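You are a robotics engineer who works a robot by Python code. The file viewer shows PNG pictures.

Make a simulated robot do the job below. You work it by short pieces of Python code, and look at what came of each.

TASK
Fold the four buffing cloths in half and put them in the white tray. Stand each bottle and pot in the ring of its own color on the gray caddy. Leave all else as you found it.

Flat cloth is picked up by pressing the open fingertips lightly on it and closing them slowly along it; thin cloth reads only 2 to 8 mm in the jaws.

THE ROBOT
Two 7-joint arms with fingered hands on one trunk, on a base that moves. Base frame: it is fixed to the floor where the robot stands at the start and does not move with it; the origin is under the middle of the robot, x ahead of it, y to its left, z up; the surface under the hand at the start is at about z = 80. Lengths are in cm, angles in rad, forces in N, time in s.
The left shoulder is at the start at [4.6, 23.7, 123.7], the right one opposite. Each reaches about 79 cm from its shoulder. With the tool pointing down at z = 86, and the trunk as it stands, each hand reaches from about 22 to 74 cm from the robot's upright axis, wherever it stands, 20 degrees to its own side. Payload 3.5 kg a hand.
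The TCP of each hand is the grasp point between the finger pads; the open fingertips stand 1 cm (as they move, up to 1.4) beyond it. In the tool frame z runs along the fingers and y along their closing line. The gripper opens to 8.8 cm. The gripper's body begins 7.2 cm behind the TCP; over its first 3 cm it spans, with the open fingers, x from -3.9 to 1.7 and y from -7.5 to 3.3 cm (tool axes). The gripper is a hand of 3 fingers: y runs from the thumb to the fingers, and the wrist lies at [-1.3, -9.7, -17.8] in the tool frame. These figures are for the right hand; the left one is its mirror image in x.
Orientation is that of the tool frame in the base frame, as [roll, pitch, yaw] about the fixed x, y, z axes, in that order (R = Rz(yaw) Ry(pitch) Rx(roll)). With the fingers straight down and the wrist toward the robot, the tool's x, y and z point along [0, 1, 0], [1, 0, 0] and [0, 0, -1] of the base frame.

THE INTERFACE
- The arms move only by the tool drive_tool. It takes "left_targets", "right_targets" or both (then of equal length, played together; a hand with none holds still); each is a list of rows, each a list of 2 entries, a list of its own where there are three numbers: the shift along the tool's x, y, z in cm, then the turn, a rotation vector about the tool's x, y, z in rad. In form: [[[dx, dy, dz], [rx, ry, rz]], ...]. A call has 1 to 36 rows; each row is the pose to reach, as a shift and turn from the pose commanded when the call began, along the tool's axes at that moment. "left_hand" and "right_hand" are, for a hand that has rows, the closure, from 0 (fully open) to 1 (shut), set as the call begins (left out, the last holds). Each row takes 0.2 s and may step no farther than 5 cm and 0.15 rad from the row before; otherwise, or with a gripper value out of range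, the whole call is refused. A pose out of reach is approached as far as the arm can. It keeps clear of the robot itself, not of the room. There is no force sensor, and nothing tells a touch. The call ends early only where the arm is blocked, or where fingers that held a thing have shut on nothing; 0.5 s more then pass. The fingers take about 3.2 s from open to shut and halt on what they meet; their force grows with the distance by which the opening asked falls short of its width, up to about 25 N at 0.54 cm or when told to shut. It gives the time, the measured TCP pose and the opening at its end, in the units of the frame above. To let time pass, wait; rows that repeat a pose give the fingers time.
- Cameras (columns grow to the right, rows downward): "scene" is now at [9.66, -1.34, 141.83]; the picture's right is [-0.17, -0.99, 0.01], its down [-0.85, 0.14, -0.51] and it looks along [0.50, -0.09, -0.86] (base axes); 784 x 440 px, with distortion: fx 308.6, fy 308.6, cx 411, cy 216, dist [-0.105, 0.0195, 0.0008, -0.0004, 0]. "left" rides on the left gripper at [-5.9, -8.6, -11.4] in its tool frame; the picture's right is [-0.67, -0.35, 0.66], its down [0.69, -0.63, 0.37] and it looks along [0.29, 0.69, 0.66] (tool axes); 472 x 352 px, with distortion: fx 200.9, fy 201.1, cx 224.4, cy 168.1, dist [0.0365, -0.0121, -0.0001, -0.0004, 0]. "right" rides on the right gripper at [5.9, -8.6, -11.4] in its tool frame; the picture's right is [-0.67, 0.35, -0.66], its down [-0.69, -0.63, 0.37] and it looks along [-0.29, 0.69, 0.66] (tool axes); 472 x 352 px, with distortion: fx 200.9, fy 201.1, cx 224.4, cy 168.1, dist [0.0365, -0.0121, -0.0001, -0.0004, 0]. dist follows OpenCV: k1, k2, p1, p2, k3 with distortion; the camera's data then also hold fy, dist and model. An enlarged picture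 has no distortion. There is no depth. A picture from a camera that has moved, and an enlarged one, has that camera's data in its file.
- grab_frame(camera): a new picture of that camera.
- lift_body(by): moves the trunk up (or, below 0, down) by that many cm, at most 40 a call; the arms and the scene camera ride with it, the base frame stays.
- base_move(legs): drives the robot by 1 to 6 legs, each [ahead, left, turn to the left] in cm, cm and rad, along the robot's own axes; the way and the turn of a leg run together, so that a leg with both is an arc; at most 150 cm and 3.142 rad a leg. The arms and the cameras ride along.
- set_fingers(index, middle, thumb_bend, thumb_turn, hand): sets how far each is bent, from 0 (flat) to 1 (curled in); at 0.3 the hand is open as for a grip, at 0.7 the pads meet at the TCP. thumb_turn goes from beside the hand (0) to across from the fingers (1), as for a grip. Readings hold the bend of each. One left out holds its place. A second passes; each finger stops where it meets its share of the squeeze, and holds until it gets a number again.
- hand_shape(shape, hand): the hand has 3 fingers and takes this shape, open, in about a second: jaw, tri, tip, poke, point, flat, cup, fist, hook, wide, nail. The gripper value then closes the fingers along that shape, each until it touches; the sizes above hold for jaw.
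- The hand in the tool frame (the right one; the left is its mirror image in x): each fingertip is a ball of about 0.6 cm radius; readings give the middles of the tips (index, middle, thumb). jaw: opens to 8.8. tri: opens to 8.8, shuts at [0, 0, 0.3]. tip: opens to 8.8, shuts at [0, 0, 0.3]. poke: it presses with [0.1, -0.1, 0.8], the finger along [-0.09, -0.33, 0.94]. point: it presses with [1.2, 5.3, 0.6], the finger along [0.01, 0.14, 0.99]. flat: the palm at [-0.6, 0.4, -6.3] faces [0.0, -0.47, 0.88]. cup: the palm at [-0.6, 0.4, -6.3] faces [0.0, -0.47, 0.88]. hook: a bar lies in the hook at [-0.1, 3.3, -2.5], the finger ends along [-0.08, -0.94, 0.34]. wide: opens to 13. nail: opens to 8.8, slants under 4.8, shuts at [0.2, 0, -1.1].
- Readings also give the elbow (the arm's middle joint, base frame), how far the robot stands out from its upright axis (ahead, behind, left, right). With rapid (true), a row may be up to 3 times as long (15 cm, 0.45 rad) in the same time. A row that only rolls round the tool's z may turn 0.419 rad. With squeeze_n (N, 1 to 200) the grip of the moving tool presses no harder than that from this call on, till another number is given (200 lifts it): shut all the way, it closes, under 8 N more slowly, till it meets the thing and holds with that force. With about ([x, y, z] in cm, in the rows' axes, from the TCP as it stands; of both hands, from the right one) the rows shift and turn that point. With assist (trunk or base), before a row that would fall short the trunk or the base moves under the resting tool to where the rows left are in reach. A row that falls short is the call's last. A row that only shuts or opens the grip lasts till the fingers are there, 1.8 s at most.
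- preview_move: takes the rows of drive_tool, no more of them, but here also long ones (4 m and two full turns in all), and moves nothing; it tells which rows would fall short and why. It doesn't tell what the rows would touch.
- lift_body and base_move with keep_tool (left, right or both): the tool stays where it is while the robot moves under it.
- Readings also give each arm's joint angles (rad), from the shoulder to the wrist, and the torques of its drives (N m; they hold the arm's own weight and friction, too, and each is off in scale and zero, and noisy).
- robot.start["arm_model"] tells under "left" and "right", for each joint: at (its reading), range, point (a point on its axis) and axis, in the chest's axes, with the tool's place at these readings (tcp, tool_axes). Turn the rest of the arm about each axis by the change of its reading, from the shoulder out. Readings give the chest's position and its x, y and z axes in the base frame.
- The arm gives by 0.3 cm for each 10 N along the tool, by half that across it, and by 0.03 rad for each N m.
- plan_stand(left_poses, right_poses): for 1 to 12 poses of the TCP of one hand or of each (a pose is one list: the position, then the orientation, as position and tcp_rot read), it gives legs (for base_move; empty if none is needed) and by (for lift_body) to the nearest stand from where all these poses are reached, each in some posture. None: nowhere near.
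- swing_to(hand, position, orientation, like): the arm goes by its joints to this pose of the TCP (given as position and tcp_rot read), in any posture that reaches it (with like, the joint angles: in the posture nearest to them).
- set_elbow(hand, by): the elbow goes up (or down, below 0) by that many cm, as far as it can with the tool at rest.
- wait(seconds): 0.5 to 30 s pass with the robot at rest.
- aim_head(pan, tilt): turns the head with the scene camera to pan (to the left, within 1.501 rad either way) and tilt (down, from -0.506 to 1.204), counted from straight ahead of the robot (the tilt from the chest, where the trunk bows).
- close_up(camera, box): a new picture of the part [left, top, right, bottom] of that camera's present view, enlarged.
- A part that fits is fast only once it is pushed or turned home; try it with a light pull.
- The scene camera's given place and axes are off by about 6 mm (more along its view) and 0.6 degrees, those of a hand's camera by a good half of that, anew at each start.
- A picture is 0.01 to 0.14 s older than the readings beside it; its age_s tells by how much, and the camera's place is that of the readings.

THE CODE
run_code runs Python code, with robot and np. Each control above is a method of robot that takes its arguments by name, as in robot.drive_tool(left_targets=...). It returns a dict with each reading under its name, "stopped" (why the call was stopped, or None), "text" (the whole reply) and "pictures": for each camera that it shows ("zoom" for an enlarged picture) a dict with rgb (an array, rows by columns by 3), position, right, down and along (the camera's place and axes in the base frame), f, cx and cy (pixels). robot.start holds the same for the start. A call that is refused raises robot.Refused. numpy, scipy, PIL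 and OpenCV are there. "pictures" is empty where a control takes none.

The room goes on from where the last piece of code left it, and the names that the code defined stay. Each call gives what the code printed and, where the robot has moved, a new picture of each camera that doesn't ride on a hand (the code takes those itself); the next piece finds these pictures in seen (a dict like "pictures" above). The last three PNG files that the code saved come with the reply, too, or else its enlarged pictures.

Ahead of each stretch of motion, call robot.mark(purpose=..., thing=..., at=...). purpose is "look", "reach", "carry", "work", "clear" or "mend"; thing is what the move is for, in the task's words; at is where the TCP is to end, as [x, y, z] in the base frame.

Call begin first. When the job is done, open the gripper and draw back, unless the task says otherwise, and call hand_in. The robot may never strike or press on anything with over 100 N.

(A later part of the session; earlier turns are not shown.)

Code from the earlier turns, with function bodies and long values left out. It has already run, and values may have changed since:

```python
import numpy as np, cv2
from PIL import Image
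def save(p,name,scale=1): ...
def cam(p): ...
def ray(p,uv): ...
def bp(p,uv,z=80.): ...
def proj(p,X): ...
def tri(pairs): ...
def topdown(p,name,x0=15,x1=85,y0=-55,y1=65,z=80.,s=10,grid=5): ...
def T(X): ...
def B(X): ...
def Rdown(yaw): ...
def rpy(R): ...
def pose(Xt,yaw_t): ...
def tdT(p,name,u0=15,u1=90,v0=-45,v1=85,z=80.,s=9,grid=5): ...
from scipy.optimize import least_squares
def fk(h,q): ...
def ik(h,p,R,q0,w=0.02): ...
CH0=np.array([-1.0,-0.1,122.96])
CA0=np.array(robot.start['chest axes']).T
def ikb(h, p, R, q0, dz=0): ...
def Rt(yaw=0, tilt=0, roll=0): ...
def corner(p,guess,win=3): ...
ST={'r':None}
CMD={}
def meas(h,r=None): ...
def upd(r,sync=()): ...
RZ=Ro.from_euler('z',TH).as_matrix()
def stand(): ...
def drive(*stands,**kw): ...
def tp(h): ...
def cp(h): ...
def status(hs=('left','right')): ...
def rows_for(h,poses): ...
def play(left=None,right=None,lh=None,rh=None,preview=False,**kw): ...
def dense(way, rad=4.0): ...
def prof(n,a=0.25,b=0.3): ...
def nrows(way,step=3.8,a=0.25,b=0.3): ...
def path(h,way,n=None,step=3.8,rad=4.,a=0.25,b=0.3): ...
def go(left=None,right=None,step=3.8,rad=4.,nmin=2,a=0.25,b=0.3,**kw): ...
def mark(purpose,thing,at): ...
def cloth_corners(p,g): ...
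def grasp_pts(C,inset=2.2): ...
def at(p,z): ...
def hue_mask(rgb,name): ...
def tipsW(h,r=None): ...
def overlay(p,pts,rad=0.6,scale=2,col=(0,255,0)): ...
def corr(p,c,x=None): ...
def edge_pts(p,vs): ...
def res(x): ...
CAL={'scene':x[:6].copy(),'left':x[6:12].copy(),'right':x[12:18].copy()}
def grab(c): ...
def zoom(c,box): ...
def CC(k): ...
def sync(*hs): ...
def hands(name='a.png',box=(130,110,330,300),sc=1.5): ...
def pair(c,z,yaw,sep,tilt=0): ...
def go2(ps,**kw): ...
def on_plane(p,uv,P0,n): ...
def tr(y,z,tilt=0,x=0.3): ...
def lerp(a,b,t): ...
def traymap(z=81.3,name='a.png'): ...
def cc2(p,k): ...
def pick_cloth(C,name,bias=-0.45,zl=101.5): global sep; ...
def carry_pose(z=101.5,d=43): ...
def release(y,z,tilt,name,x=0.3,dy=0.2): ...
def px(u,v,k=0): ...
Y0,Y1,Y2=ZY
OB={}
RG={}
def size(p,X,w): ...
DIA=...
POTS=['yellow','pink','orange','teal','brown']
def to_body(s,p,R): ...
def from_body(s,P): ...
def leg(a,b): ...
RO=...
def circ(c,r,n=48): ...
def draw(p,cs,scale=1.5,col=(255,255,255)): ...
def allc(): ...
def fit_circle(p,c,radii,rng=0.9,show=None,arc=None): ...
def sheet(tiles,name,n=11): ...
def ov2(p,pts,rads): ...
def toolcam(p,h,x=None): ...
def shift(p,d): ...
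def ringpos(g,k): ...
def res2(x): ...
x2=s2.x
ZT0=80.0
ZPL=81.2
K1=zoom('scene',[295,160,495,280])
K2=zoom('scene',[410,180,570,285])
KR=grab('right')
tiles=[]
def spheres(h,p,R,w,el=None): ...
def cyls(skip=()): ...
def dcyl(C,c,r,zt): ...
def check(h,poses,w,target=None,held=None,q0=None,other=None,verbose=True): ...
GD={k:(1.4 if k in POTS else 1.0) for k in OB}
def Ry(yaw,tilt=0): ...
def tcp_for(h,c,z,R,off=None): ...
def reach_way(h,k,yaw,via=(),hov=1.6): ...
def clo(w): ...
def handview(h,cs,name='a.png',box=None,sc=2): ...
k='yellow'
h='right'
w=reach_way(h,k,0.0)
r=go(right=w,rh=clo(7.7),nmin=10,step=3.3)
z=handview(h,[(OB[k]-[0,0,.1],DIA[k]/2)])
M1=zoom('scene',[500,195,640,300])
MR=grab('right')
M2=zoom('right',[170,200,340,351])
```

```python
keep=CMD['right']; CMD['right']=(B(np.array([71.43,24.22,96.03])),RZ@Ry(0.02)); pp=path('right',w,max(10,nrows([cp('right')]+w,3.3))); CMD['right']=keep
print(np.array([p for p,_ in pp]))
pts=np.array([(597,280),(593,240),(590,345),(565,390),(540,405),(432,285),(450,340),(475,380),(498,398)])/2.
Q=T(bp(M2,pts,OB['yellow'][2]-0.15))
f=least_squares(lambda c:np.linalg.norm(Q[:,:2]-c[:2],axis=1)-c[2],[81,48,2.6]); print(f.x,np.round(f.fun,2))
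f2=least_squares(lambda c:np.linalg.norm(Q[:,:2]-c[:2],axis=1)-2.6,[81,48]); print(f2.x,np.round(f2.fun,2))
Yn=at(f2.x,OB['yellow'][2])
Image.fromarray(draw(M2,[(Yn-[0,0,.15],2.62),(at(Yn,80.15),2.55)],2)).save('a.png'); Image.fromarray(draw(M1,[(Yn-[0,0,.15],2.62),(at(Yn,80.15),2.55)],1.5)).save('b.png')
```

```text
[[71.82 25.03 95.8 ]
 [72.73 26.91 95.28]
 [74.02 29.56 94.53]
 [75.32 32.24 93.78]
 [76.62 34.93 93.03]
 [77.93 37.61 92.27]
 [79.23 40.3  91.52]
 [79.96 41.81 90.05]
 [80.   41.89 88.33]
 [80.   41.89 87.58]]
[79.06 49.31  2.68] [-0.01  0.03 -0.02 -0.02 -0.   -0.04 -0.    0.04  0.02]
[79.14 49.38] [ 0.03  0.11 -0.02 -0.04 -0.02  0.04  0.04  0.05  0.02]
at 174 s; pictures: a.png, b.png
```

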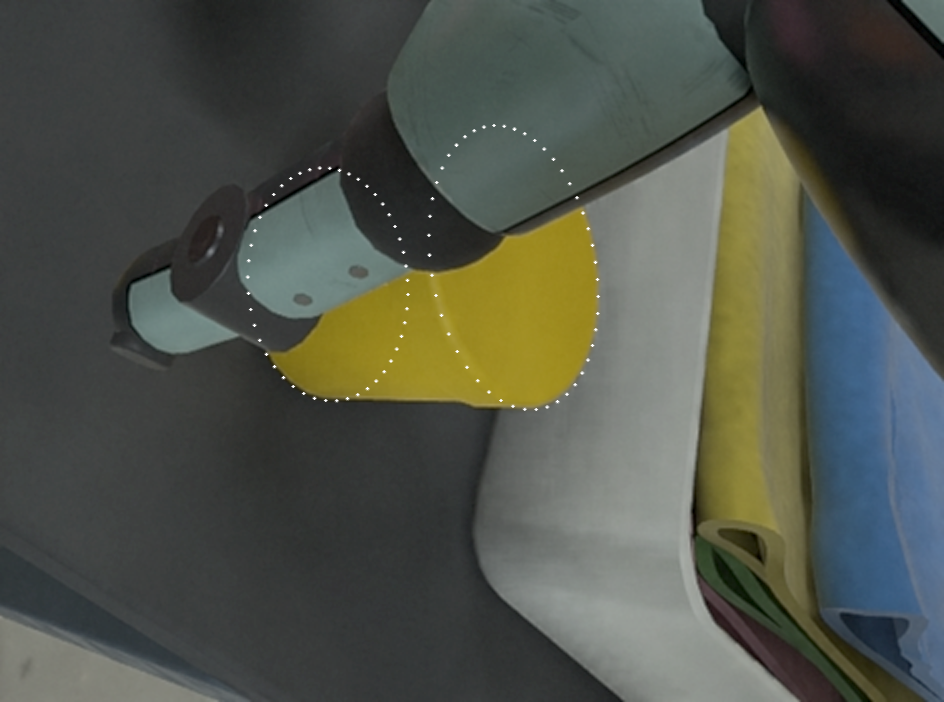

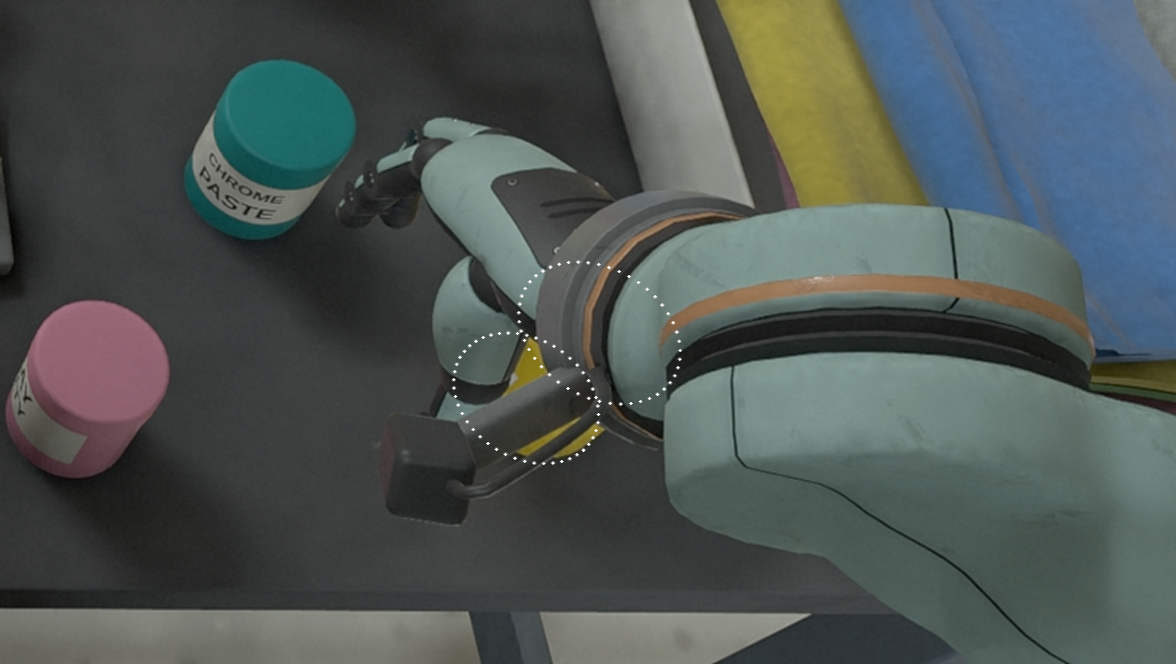

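```python
OB['yellow']=np.array([79.08,49.28,OB['yellow'][2]]); k='yellow'; h='right'; sync(h)
R=Ry(0); P=tcp_for(h,OB[k],OB[k][2]+1.7,R); w=[((cp(h)[0]+P)/2+[0,0,1.5],R),(P,R)]
check(h,path(h,w+[(P-[0,0,3.1],R)]),7.7,target=k)
mark('mend','yellow pot',at(OB[k],OB[k][2]-GD[k]))
r=go(right=w,step=2.0); status([h])
z=handview(h,[(OB[k]-[0,0,.1],DIA[k]/2)])
print(fit_circle(z,OB[k]-[0,0,.1],[DIA[k]/2-0.03],rng=0.6)-OB[k])
```

```text
right 4 rows [((0.8, 3, 12), 'yellow*'), ((3.3, 0, 0), 'teal'), ((4.3, 3, 6), 'tray'), ((9.3, 0, 2), 'pink'), ((14.3, 0, 0), 'rings'), ((15.9, 0, 5), 'red')] q6 min -1.47 q4 2.14 2.31
right pos [79.16 49.11 87.64] err [ 0.08 -0.02 -0.04] rot err [0.002, -0.0, -0.006] w 7.72 tips [[0.58, 4.42, 0.43], [-0.9, 4.38, 0.32], [0.01, -4.54, 0.17]] q [-0.091, 1.112, -0.3, 2.239, 0.813, -1.239, 1.182] tau [4.5, 8.09, 5.06, 2.53, -0.22, 0.08, 0.1] elbow [112.3   66.78 108.6 ]
[ 0.06 -0.12 -0.1 ]
at 176 s; pictures: scene, a.png
```

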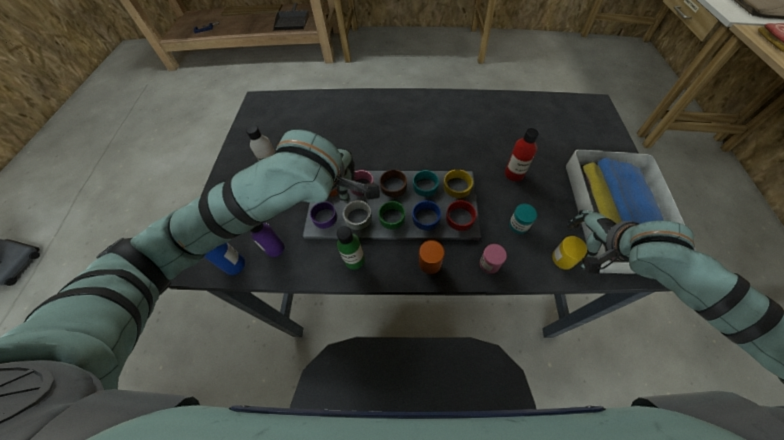

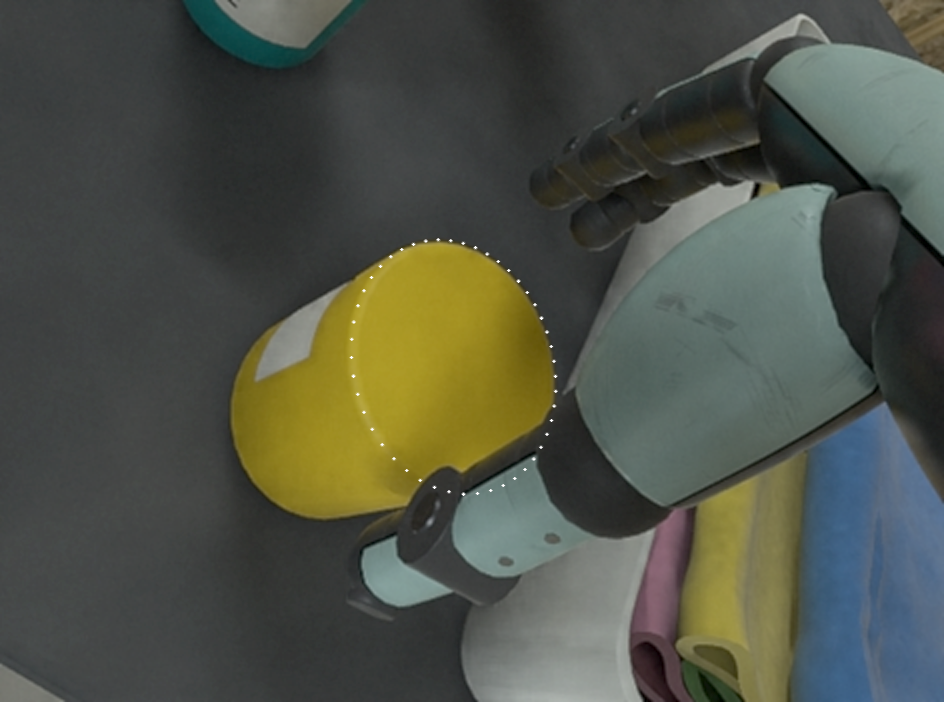

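```python
HELD={}
def wpic(p,h):
    # hand picture placed by the hand's own reading (no separate noise)
    P,R=meas(h); q=toolcam(p,h); o=dict(q); o['position']=P+R@q['position']
    for n in ('right','down','along'): o[n]=R@q[n]
    return o
def hzoom(h,box=None):
    box=box or ((150,120,330,300) if h=='left' else (120,120,300,300))
    return wpic(robot.close_up(camera=h,box=list(box))['pictures']['zoom'],h)
def rad(k): return DIA[k]/2-0.03 if k in POTS else 1.33
def grip(h,k,name,sq=12):
    R=cp(h)[1]; P=tcp_for(h,OB[k],OB[k][2]-GD[k],R)
    mark('reach',name,P)
    go(**{h:[(P,R)]},step=1.4); 
    if ST['r']['stopped'] or np.linalg.norm(tp(h)[0]-P)>0.35: status([h]); raise RuntimeError('not down')
    play(**{h:[(P,R)],h[0]+'h':1},squeeze_n=sq); status([h])
    z=hzoom(h); t=[]; o=fit_circle(z,OB[k]-[0,0,.1],[rad(k)],rng=0.6)
    p,Rm=tp(h); off=Rm.T@(o-p); tips=np.array(ST['r'][h+'_fingertips'])
    print('in hand by camera',off,'by tips y',((tips[0,1]+tips[1,1])/2+tips[2,1])/2)
    HELD[h]=dict(k=k,off=off,zg=p[2]); Image.fromarray(draw(z,[(o,rad(k))],1.5)).save('a.png')
OB[k][:2]+=[0.03,-0.08]
grip('right','yellow','yellow pot')
```

```text
right pos [79.18 49.01 84.5 ] err [ 0.07 -0.04 -0.08] rot err [0.002, -0.0, -0.006] w 4.41 tips [[0.46, 2.84, 0.34], [-1.07, 2.86, 0.3], [-0.03, -3.01, 0.26]] q [-0.098, 1.047, -0.349, 2.166, 0.719, -1.173, 1.138] tau [4.13, 8.6, 5.12, 3.0, -0.2, 0.18, 0.08] elbow [112.83  65.68 106.8 ]
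in hand by camera [-0.19  0.01 -1.37] by tips y -0.08000000000000007
at 180 s; pictures: scene, a.png
```

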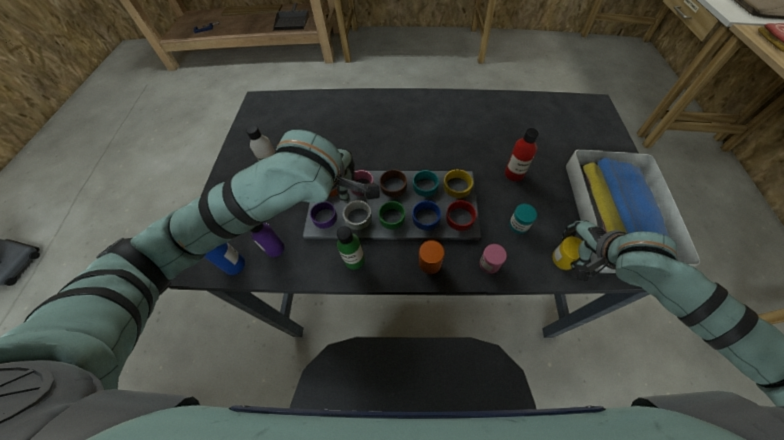

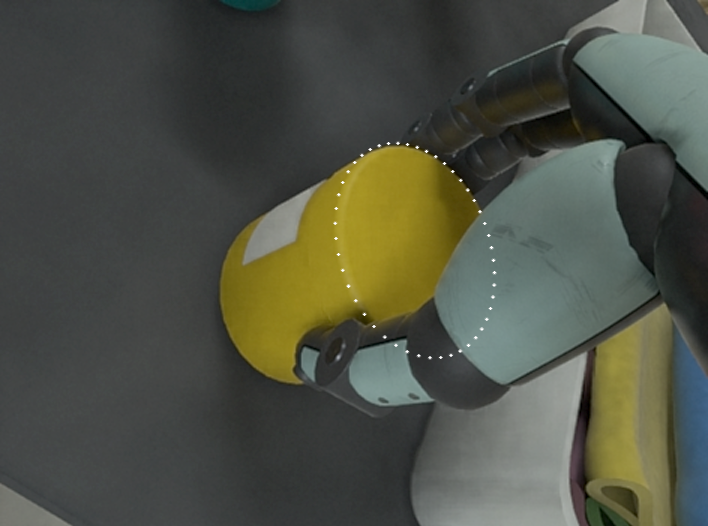

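```python
def carry_way(h,yaw,lift,via=(),hov=0.8):
    H=HELD[h]; k=H['k']; R=Ry(yaw); p,R0_=cp(h); zg=H['zg']
    Ph=tcp_for(h,RG[k],zg+(RG[k][2]-ZT0)+hov,R,H['off'])
    way=[(at(p,zg+lift),R0_)]
    for v in via: way.append((at(v[:2],zg+(v[2] if len(v)>2 else lift)),Ry(v[3]) if len(v)>3 else R))
    way+=[(at(Ph,max(Ph[2]+1.5,min(way[-1][0][2],Ph[2]+3.5))),R),(Ph,R)]
    return way
def hover_check(h,name='a.png'):
    H=HELD[h]; k=H['k']; p,R=tp(h); dz=p[2]-H['zg']
    top=at(p+R@H['off'],OB[k][2]-0.1+dz); bot=at(top,ZT0+dz+0.15)
    zh=hzoom(h,(150,130,340,320) if h=='left' else (110,130,300,320))
    ring=fit_circle(zh,RG[k],[RO[k]/2-0.02,RO[k]/2-0.27],rng=0.6)
    print('pred centre-ring',(top-RG[k])[:2],'ring seen by hand cam - RG',(ring-RG[k])[:2])
    c=proj(grab('scene'),B(at(top,(top[2]+ZPL)/2))); hh=38 if k in POTS else 50
    zs=zoom('scene',[c[0]-hh*1.3,c[1]-hh,c[0]+hh*1.3,c[1]+hh])
    cs=[(top,rad(k)),(bot,DIA[k]/2-0.1),(RG[k],RO[k]/2)]
    a=draw(zh,cs,2); b=draw(zs,cs,704/443); b=b[:,b.shape[1]//2-450:b.shape[1]//2+450]
    n=min(a.shape[0],b.shape[0]); Image.fromarray(np.hstack([a[:n,100:-100],b[:n]])).save(name); return zh,zs,ring
h='right'; w=carry_way(h,0.0,7.8,via=[(68,36)])
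check(h,path(h,w,step=3.3),5.2,held='yellow')
mark('carry','yellow pot to the yellow ring',w[-1][0]-[0,0,3.3])
r=go(right=w,step=3.3,rad=3); status([h]); zh,zs,ring=hover_check(h)
```

```text
right 16 rows [((2.0, 8, 0), 'held-teal'), ((2.0, 15, 0), 'held-rings'), ((4.4, 15, 2), 'rings'), ((4.6, 0, 6), 'tray'), ((5.6, 6, 0), 'teal'), ((6.9, 9, 6), 'red')] q6 min -1.75 q4 1.56 2.29
right pos [60.43 26.52 89.03] err [-0.12  0.01 -0.02] rot err [-0.002, 0.002, -0.005] w 4.37 tips [[0.46, 2.84, 0.34], [-1.01, 2.82, 0.4], [0.0, -3.04, 0.27]] q [0.75, 0.459, -0.721, 1.593, 0.785, -1.621, 1.386] tau [13.23, 3.39, 5.38, 3.59, -0.3, 0.09, 0.09] elbow [ 89.9   48.58 103.3 ]
pred centre-ring [-0.12  0.01] ring seen by hand cam - RG [ 0.08 -0.2 ]
at 183 s; pictures: scene, a.png
```

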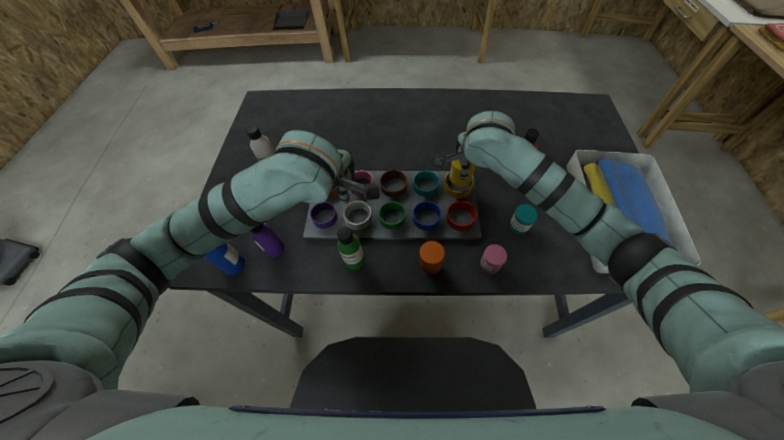

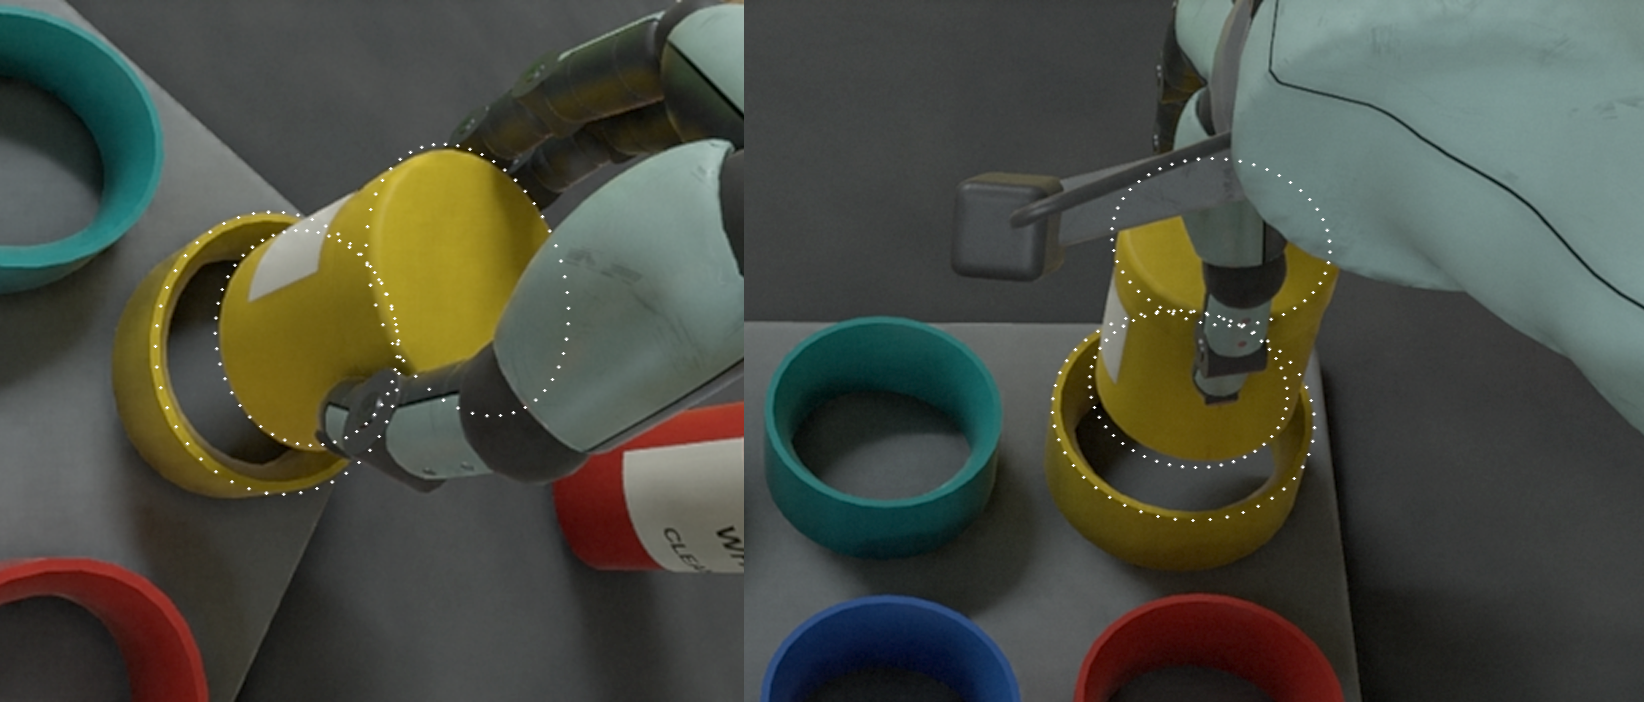

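```python
def insert(h,d,name):
    H=HELD[h]; k=H['k']; sync(h); p,R=cp(h); P=at(p+[d[0],d[1],0],H['zg']+ZPL-ZT0-0.05)
    mark('carry',name,P)
    ps=[(P+[0,0,z],R) for z in (p[2]-P[2]-0.25,2.55,1.9,1.2,0.6,0.2,0.0)]
    play(**{h:ps}); status([h]); e=tp(h)[0]-P
    return not ST['r']['stopped'] and e[2]<0.35
def letgo(h,name,w,then=None,up=4.5,step=3.3):
    H=HELD[h]; k=H['k']; p,R=cp(h)
    mark('clear',name,p+[0,0,up])
    play(**{h:[(p,R)]*4,h[0]+'h':clo(w)}); print('opened to',ST['r'][h+'_width'])
    OB[k]=at(RG[k],OB[k][2]+ZPL-ZT0); del HELD[h]
ok=insert('right',(0.22,-0.22),'yellow pot into the yellow ring'); print(ok)
zh=hzoom('right',(110,130,300,320)); Image.fromarray(draw(zh,[],1.5)).save('a.png')
```

```text
right pos [60.71 26.24 85.68] err [ 0.06 -0.06  0.03] rot err [-0.0, 0.0, -0.0] w 4.4 tips [[0.48, 2.76, 0.29], [-0.83, 2.84, 0.25], [0.0, -3.04, 0.27]] q [0.73, 0.45, -0.782, 1.527, 0.71, -1.508, 1.382] tau [12.42, 2.46, 4.84, 2.82, -0.07, 0.05, 0.05] elbow [ 90.46  48.44 102.7 ]
True
at 185 s; pictures: scene, a.png
```

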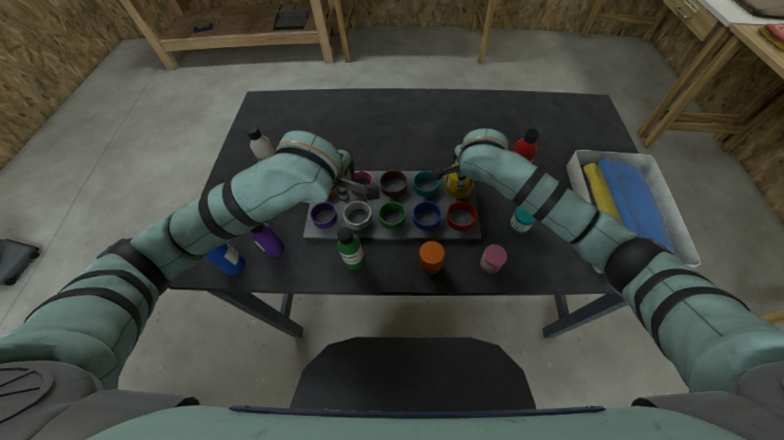

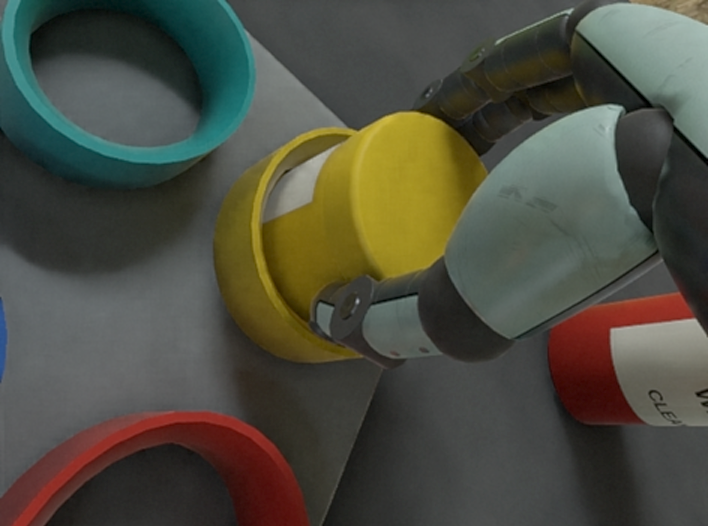

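```python
letgo('right','yellow pot',7.2)
p,R=cp('right'); w=[(p+[0,0,5.5],R),(at(OB['teal'],93),Ry(0))]
check('right',path('right',w),7.2); r=go(right=w,step=3.3,rad=3); status(['right'])
sync('left'); k='orange'; h='left'
for yaw in (-0.6,-0.3):
    w=reach_way(h,k,yaw); check(h,path(h,w+[(w[-1][0]-[0,0,3],w[-1][1])]),7.4,target=k)
save(zoom('scene',[400,150,560,280]),'a.png',1.5)
```

```text
opened to 7.14
right 8 rows [((0.9, 0, 1), 'yellow'), ((2.4, 0, 1), 'rings'), ((6.0, 4, 4), 'red'), ((6.1, 5, 2), 'teal'), ((8.9, 5, 2), 'pink'), ((11.3, 2, 18), 'other hand')] q6 min -1.72 q4 1.52 2.12
right pos [70.72 40.56 93.04] err [0.09 0.08 0.04] rot err [0.0, -0.002, 0.002] w 7.14 tips [[0.42, 4.2, 0.36], [-0.87, 4.26, 0.34], [0.01, -4.22, 0.22]] q [0.4, 0.918, -0.49, 2.147, 1.016, -1.67, 1.377] tau [8.54, 6.51, 5.51, 2.46, -0.33, 0.07, 0.11] elbow [100.1   62.18 105.7 ]
left 10 rows [((0.9, 9, 12), 'orange*'), ((2.1, 1, 2), 'green'), ((3.5, 9, 1), 'rings'), ((7.1, 9, 5), 'pink'), ((7.5, 3, 26), 'blue'), ((9.3, 6, 26), 'purple')] q6 min -2.1 q4 1.95 2.17
left 9 rows [((0.9, 8, 12), 'orange*'), ((2.3, 0, 2), 'green'), ((2.8, 8, 1), 'rings'), ((7.5, 2, 26), 'blue'), ((8.4, 8, 3), 'pink'), ((9.2, 5, 26), 'purple')] q6 min -2.14 q4 1.92 2.16
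at 190 s; pictures: scene, a.png
```

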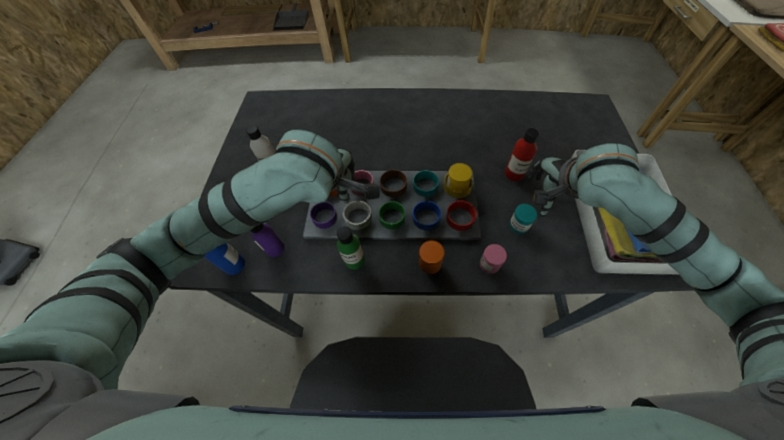

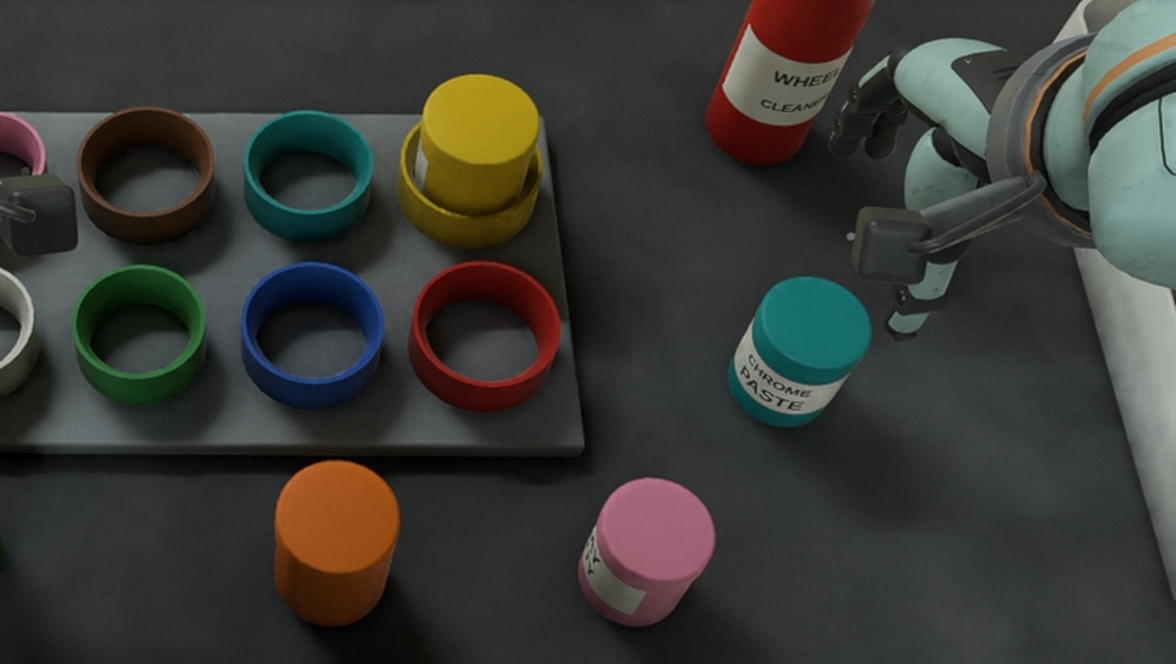

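```python
def approach(h,k,yaw,name,w_open,via=(),hov=1.6,minc=1.5,step=3.3,nmin=8):
    w=reach_way(h,k,yaw,via,hov)
    check(h,path(h,w+[(at(w[-1][0],OB[k][2]-GD[k]),w[-1][1])],step=step),w_open,target=k)
    mark('reach',name,at(OB[k],OB[k][2]-GD[k]))
    go(**{h:w,h[0]+'h':clo(w_open)},nmin=nmin,step=step); status([h])
    z=hzoom(h); o=fit_circle(z,OB[k]-[0,0,.1],[rad(k)],rng=0.7); d=(o-OB[k])[:2]; print('seen - planned',d)
    Image.fromarray(draw(z,[(o,rad(k))],1.5)).save('a.png'); return d
via=[(np.array([73,11,96.]),Ry(-0.15))]
d=approach('left','orange',-0.4,'orange pot',7.4,via)
```

```text
left 11 rows [((0.9, 10, 12), 'orange*'), ((2.7, 0, 2), 'green'), ((3.0, 10, 1), 'rings'), ((7.6, 3, 26), 'blue'), ((8.0, 10, 5), 'pink'), ((9.1, 6, 26), 'purple')] q6 min -2.12 q4 1.94 2.15
left pos [80.28 19.79 88.03] err [ 0.04 -0.05 -0.02] rot err [0.0, -0.004, -0.001] w 7.52 tips [[-0.45, 4.26, 0.35], [0.88, 4.33, 0.28], [0.0, -4.36, 0.3]] q [0.735, 0.354, -1.175, 2.019, 0.78, -1.854, 1.677] tau [5.64, 0.4, 4.32, 5.16, -0.21, -0.09, -0.15] elbow [ 91.39 -13.37 101.  ]
seen - planned [ 0.02 -0.16]
at 193 s; pictures: scene, a.png
```

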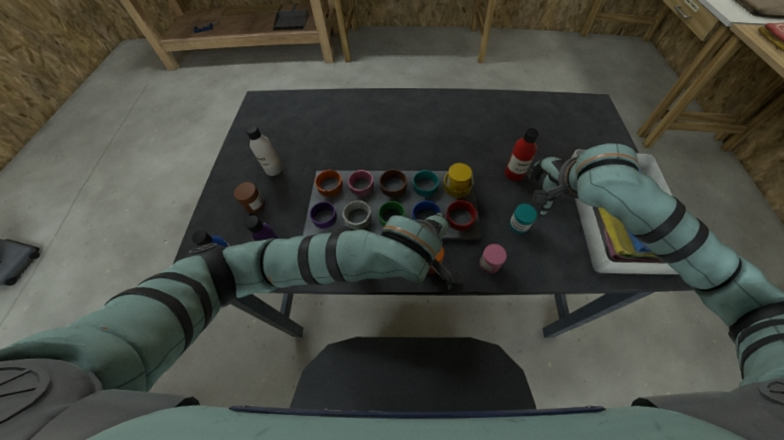

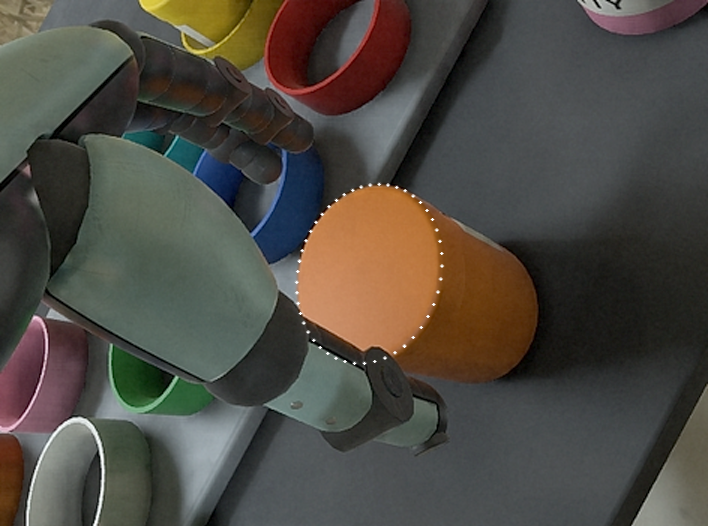

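```python
h='left';k='orange'; OB[k][:2]+=d*0.6
grip(h,k,'orange pot')
def carry(h,yaw,lift,via,name,minc=1.5,step=3.3):
    k=HELD[h]['k']; w=carry_way(h,yaw,lift,via)
    check(h,path(h,w,step=step,rad=3),DIA[k] if k in POTS else 2.7,held=k); return w
w=carry(h,-0.2,6,[(69,13,6,-0.35),(62.5,3,6,-0.25)],'')
```

```text
left pos [80.3  19.67 85.06] err [ 0.05 -0.08  0.01] rot err [-0.001, -0.003, 0.001] w 4.0 tips [[-0.42, 2.52, 0.37], [0.89, 2.4, 0.28], [-0.04, -3.07, 0.24]] q [0.709, 0.363, -1.222, 1.957, 0.686, -1.738, 1.648] tau [5.89, -0.21, 4.73, 5.5, -0.21, -0.16, -0.12] elbow [ 92.13 -13.78 100.5 ]
in hand by camera [ 0.2  -0.19 -1.29] by tips y -0.30499999999999994
left 16 rows [((2.2, 15, 0), 'held-rings'), ((4.2, 0, 1), 'rings'), ((7.8, 5, 26), 'blue'), ((8.0, 0, 0), 'held-pink'), ((8.0, 7, 12), 'green'), ((8.2, 0, 3), 'pink')] q6 min -1.9 q4 1.63 2.04
at 196 s; pictures: scene, a.png
```

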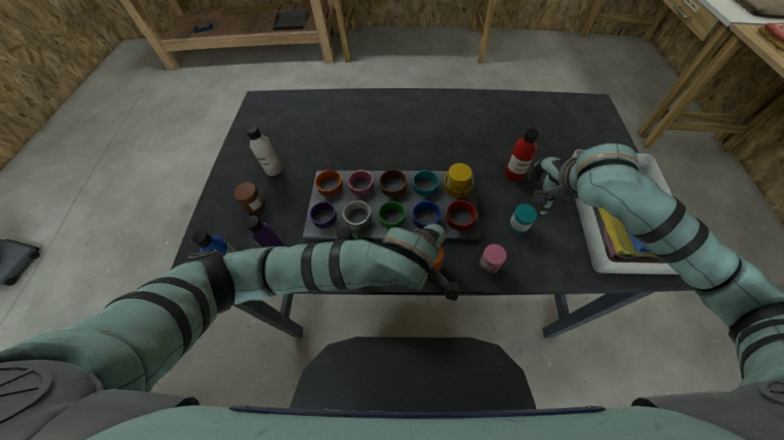

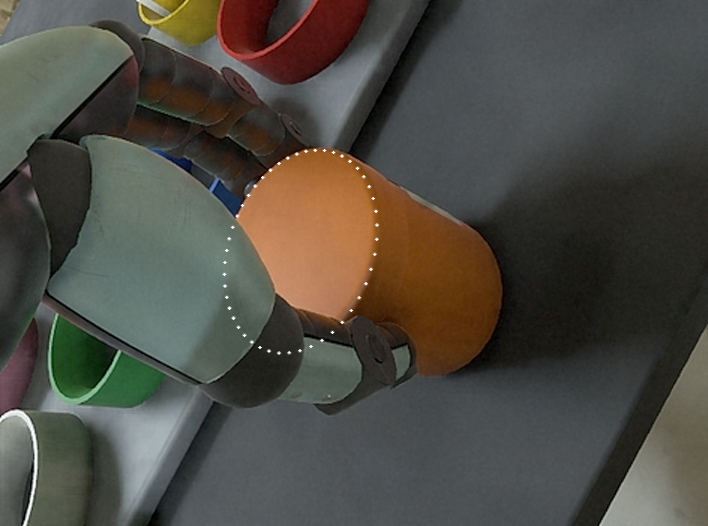

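```python
mark('carry','orange pot to the orange ring',w[-1][0]-[0,0,3.3])
r=go(left=w,step=3.3,rad=3); status([h]); zh,zs,ring=hover_check(h)
```

```text
left pos [60.43 -4.42 89.56] err [ 0.02 -0.16 -0.05] rot err [0.001, 0.004, -0.002] w 3.99 tips [[-0.48, 2.35, 0.32], [1.06, 2.4, 0.27], [0.14, -3.12, 0.32]] q [0.775, 0.84, -0.836, 1.655, 1.011, -1.222, 1.047] tau [8.47, 6.85, 6.83, 3.76, -0.09, 0.09, -0.16] elbow [ 91.81 -26.27 109.1 ]
pred centre-ring [ 0.02 -0.16] ring seen by hand cam - RG [-0.2  -0.18]
at 200 s; pictures: scene, a.png
```

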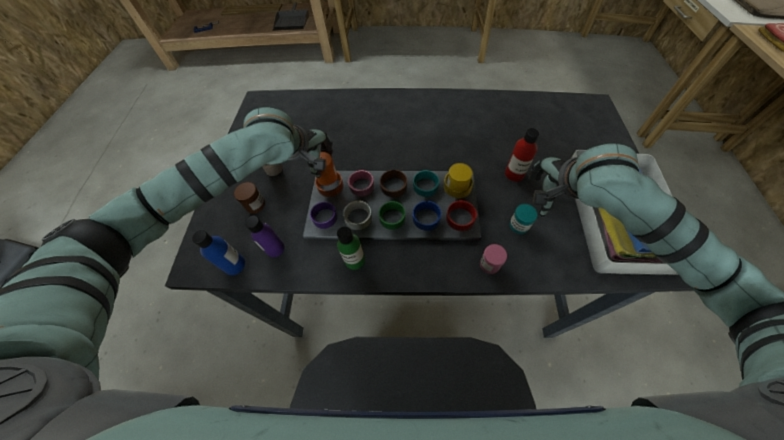

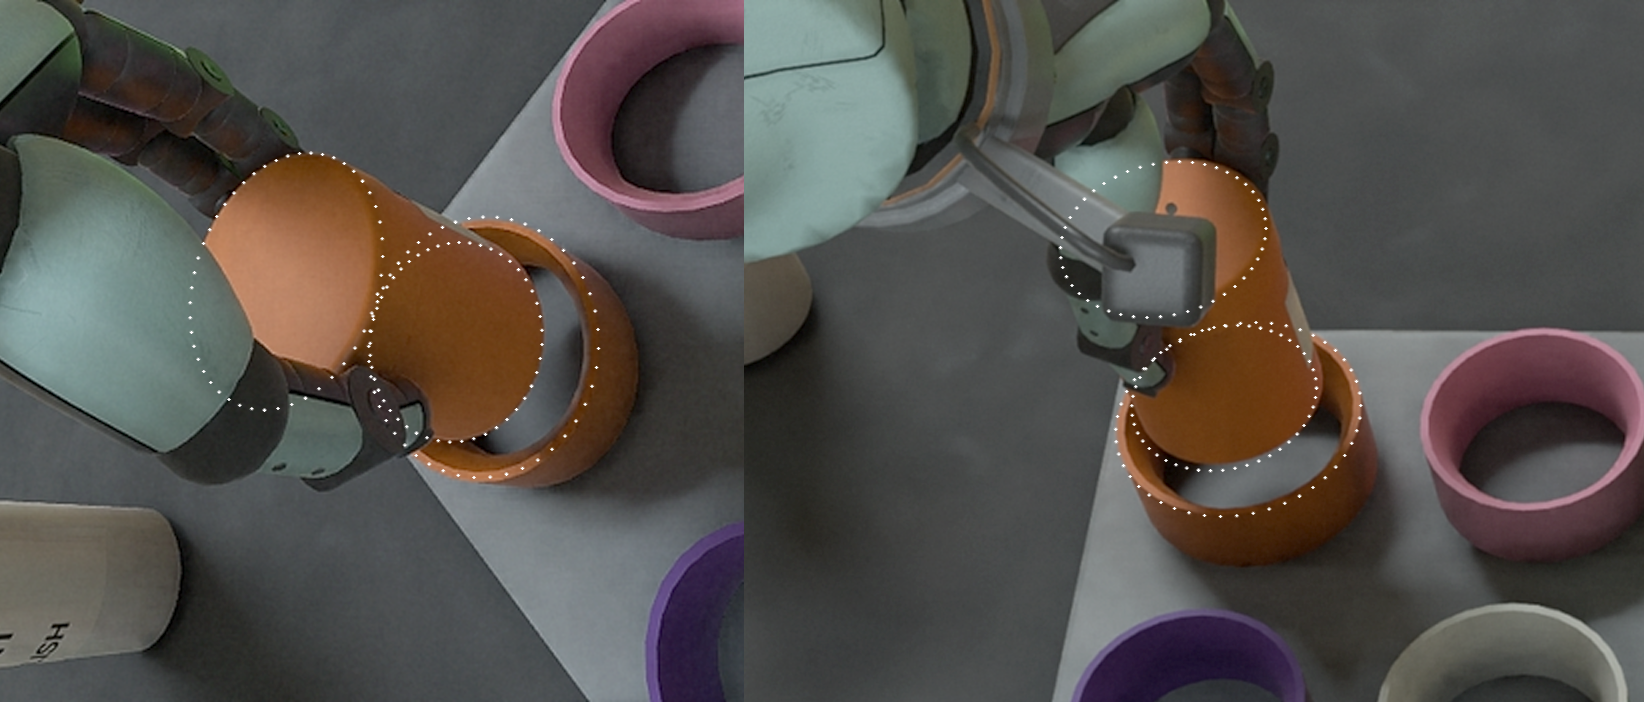

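```python
Zl=zoom('scene',[180,170,300,285]); tiles=[]
for k_ in ('brown','purple','blue'):
    o=fit_circle(Zl,OB[k_]-[0,0,0.1],[rad(k_)],rng=0.8,show=tiles); print(k_,OB[k_],o-OB[k_])
Image.fromarray(draw(Zl,allc())).save('b.png')
ok=insert('left',(-0.05,0.04),'orange pot into the orange ring'); print(ok)
if ok:
    letgo('left','orange pot',7.2)
    p,R=cp('left')
    for yaw in (0,-0.4,-0.8,-1.1):
        w=reach_way('left','brown',yaw,[(p+[0,0,6],R)]); print(yaw); check('left',path('left',w+[(w[-1][0]-[0,0,3],w[-1][1])]),7.4,target='brown')
```

```text
brown [ 65.53 -22.86  86.2 ] [-0.26 -0.12 -0.1 ]
purple [ 77.11 -14.94  92.43] [-0.12 -0.16 -0.1 ]
blue [ 80.85 -23.33  93.82] [ 0.16 -0.4  -0.1 ]
left pos [60.43 -4.33 86.3 ] err [0.05 0.05 0.09] rot err [-0.0, -0.0, 0.002] w 3.99 tips [[-0.48, 2.35, 0.32], [1.06, 2.4, 0.27], [0.14, -3.12, 0.32]] q [0.74, 0.796, -0.855, 1.585, 0.934, -1.141, 1.012] tau [7.7, 6.84, 6.19, 3.5, 0.0, -0.07, -0.15] elbow [ 92.19 -25.43 107.6 ]
True
opened to 7.08
0
left 11 rows [((0.8, 10, 12), 'brown*'), ((0.9, 0, 11), 'orange'), ((2.5, 10, 18), 'purple'), ((2.7, 0, 2), 'rings'), ((3.2, 6, 4), 'white'), ((4.1, 10, 16), 'blue')] q6 min -1.26 q4 1.58 1.76
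-0.4
left 11 rows [((0.8, 10, 12), 'brown*'), ((0.9, 0, 11), 'orange'), ((2.6, 10, 18), 'blue'), ((2.7, 0, 2), 'rings'), ((3.4, 10, 6), 'white'), ((3.9, 10, 18), 'purple')] q6 min -1.24 q4 1.49 1.72
-0.8
left 11 rows [((0.8, 10, 12), 'brown*'), ((0.9, 0, 2), 'orange'), ((2.1, 10, 18), 'blue'), ((2.7, 0, 2), 'rings'), ((3.9, 8, 6), 'white'), ((7.6, 10, 18), 'purple')] q6 min -1.22 q4 1.29 1.69
-1.1
left 15 rows [((0.8, 0, 11), 'orange'), ((0.8, 14, 12), 'brown*'), ((2.5, 0, 2), 'rings'), ((4.3, 14, 18), 'blue'), ((5.0, 12, 6), 'white'), ((7.8, 0, 18), 'green')] q6 min -1.35 q4 1.11 1.68
at 204 s; pictures: scene, b.png
```

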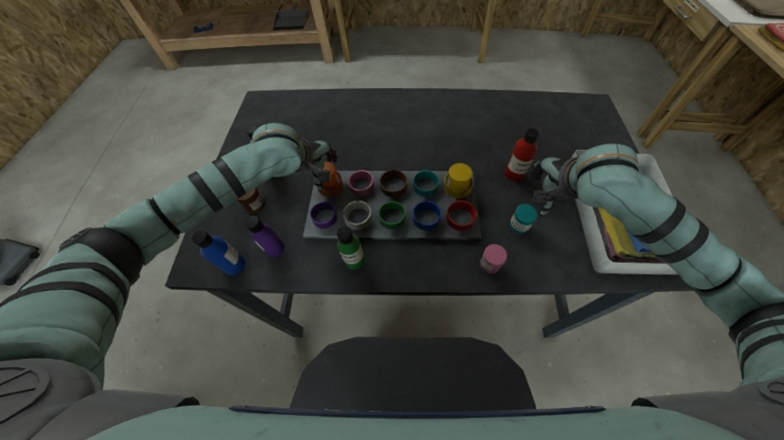

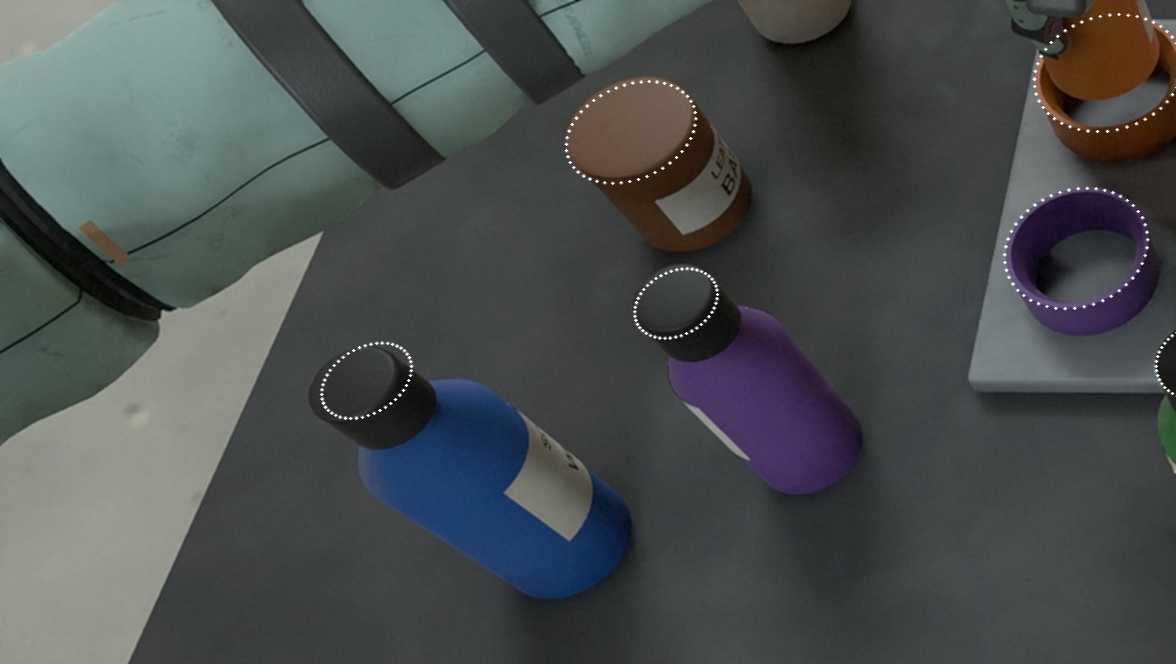

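```python
X,e=tri([(Y2,px(600,1423,2)),(Zl,px(360,381))]); print(T(X),e, size(Zl,T(X),100))
OB['blue']=T(X)+[0.05,-0.05,-0.1]; OB['brown'][:2]+=[-0.18,-0.08]; OB['purple'][:2]+=[-0.08,-0.1]
p,R=cp('left')
d=approach('left','brown',-0.25,'brown pot',7.4,[(p+[0,0,6],R),(np.array([65.2,-15,93.]),Ry(-0.22))])
```

```text
[ 81.09 -23.25  94.13] [0.08081582477658412, 0.08081582477657469] 3.2167459885714407
left 13 rows [((0.8, 0, 11), 'orange'), ((0.8, 12, 12), 'brown*'), ((2.5, 0, 2), 'rings'), ((3.0, 12, 18), 'purple'), ((3.4, 12, 6), 'white'), ((3.9, 12, 18), 'blue')] q6 min -1.25 q4 1.54 1.81
left pos [ 65.51 -22.79  87.8 ] err [0.12 0.01 0.  ] rot err [0.003, 0.001, 0.006] w 7.3 tips [[-0.53, 4.25, 0.25], [1.06, 4.31, 0.26], [0.06, -4.5, 0.26]] q [0.487, 1.227, -0.698, 1.625, 1.312, -0.798, 0.457] tau [5.45, 10.69, 6.87, 2.45, 0.09, 0.19, -0.14] elbow [101.17 -34.79 113.7 ]
seen - planned [ 0.14 -0.1 ]
at 207 s; pictures: scene, a.png
```

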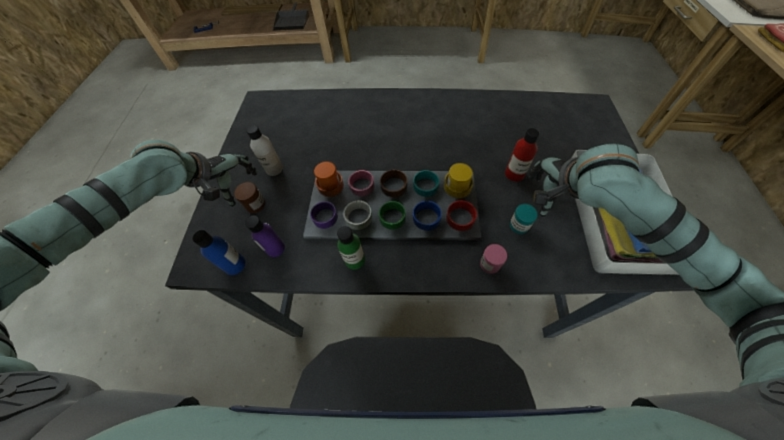

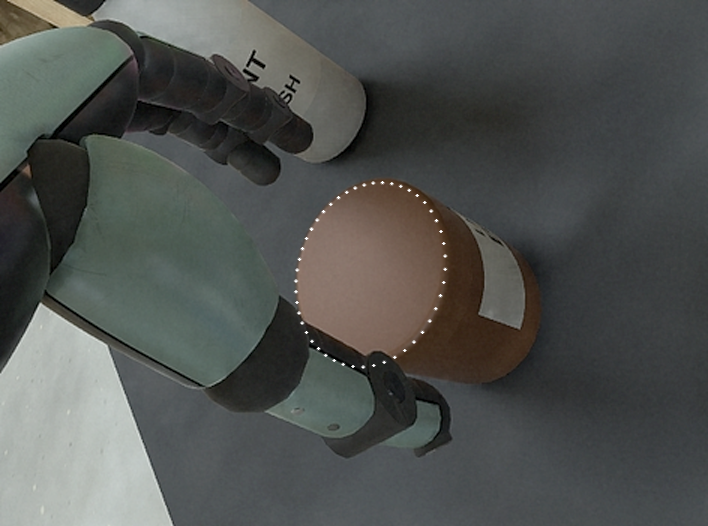

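```python
h='left';k='brown'; OB[k][:2]+=d*0.6
grip(h,k,'brown pot')
w=carry(h,-0.25,9.6,[(61.5,3,9.6,-0.25)],'')
H=HELD[h]
if 3.7<ST['r']['left_width']<5.2 and np.linalg.norm(H['off'][:2])<0.7:
    mark('carry','brown pot to the brown ring',w[-1][0]-[0,0,3.3])
    r=go(left=w,step=3.3,rad=3); status([h]); zh,zs,ring=hover_check(h,'b.png')
```

```text
left pos [ 65.58 -22.84  84.88] err [0.11 0.01 0.08] rot err [0.003, 0.001, 0.006] w 4.36 tips [[-0.57, 2.75, 0.3], [0.89, 2.81, 0.26], [0.04, -2.75, 0.17]] q [0.468, 1.171, -0.716, 1.562, 1.267, -0.747, 0.415] tau [5.83, 11.28, 6.65, 2.85, 0.14, 0.22, -0.13] elbow [101.07 -34.09 112.  ]
in hand by camera [ 0.14  0.24 -1.22] by tips y 0.015000000000000124
left 19 rows [((2.0, 9, 0), 'held-orange'), ((2.3, 18, 0), 'held-rings'), ((3.6, 0, 18), 'purple'), ((4.2, 0, 18), 'blue'), ((4.2, 1, 6), 'white'), ((4.8, 18, 0), 'rings')] q6 min -1.47 q4 1.51 1.82
left pos [60.83 11.37 89.49] err [0.01 0.17 0.06] rot err [0.001, -0.004, 0.004] w 4.28 tips [[-0.46, 2.8, 0.29], [0.95, 2.67, 0.33], [0.02, -2.89, 0.29]] q [0.956, 0.497, -0.993, 1.529, 0.916, -1.396, 1.297] tau [9.13, 3.68, 6.28, 4.34, -0.13, 0.0, -0.11] elbow [ 86.35 -16.09 107.8 ]
pred centre-ring [0.01 0.16] ring seen by hand cam - RG [ 0.1  -0.08]
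at 214 s; pictures: scene, a.png, b.png
```

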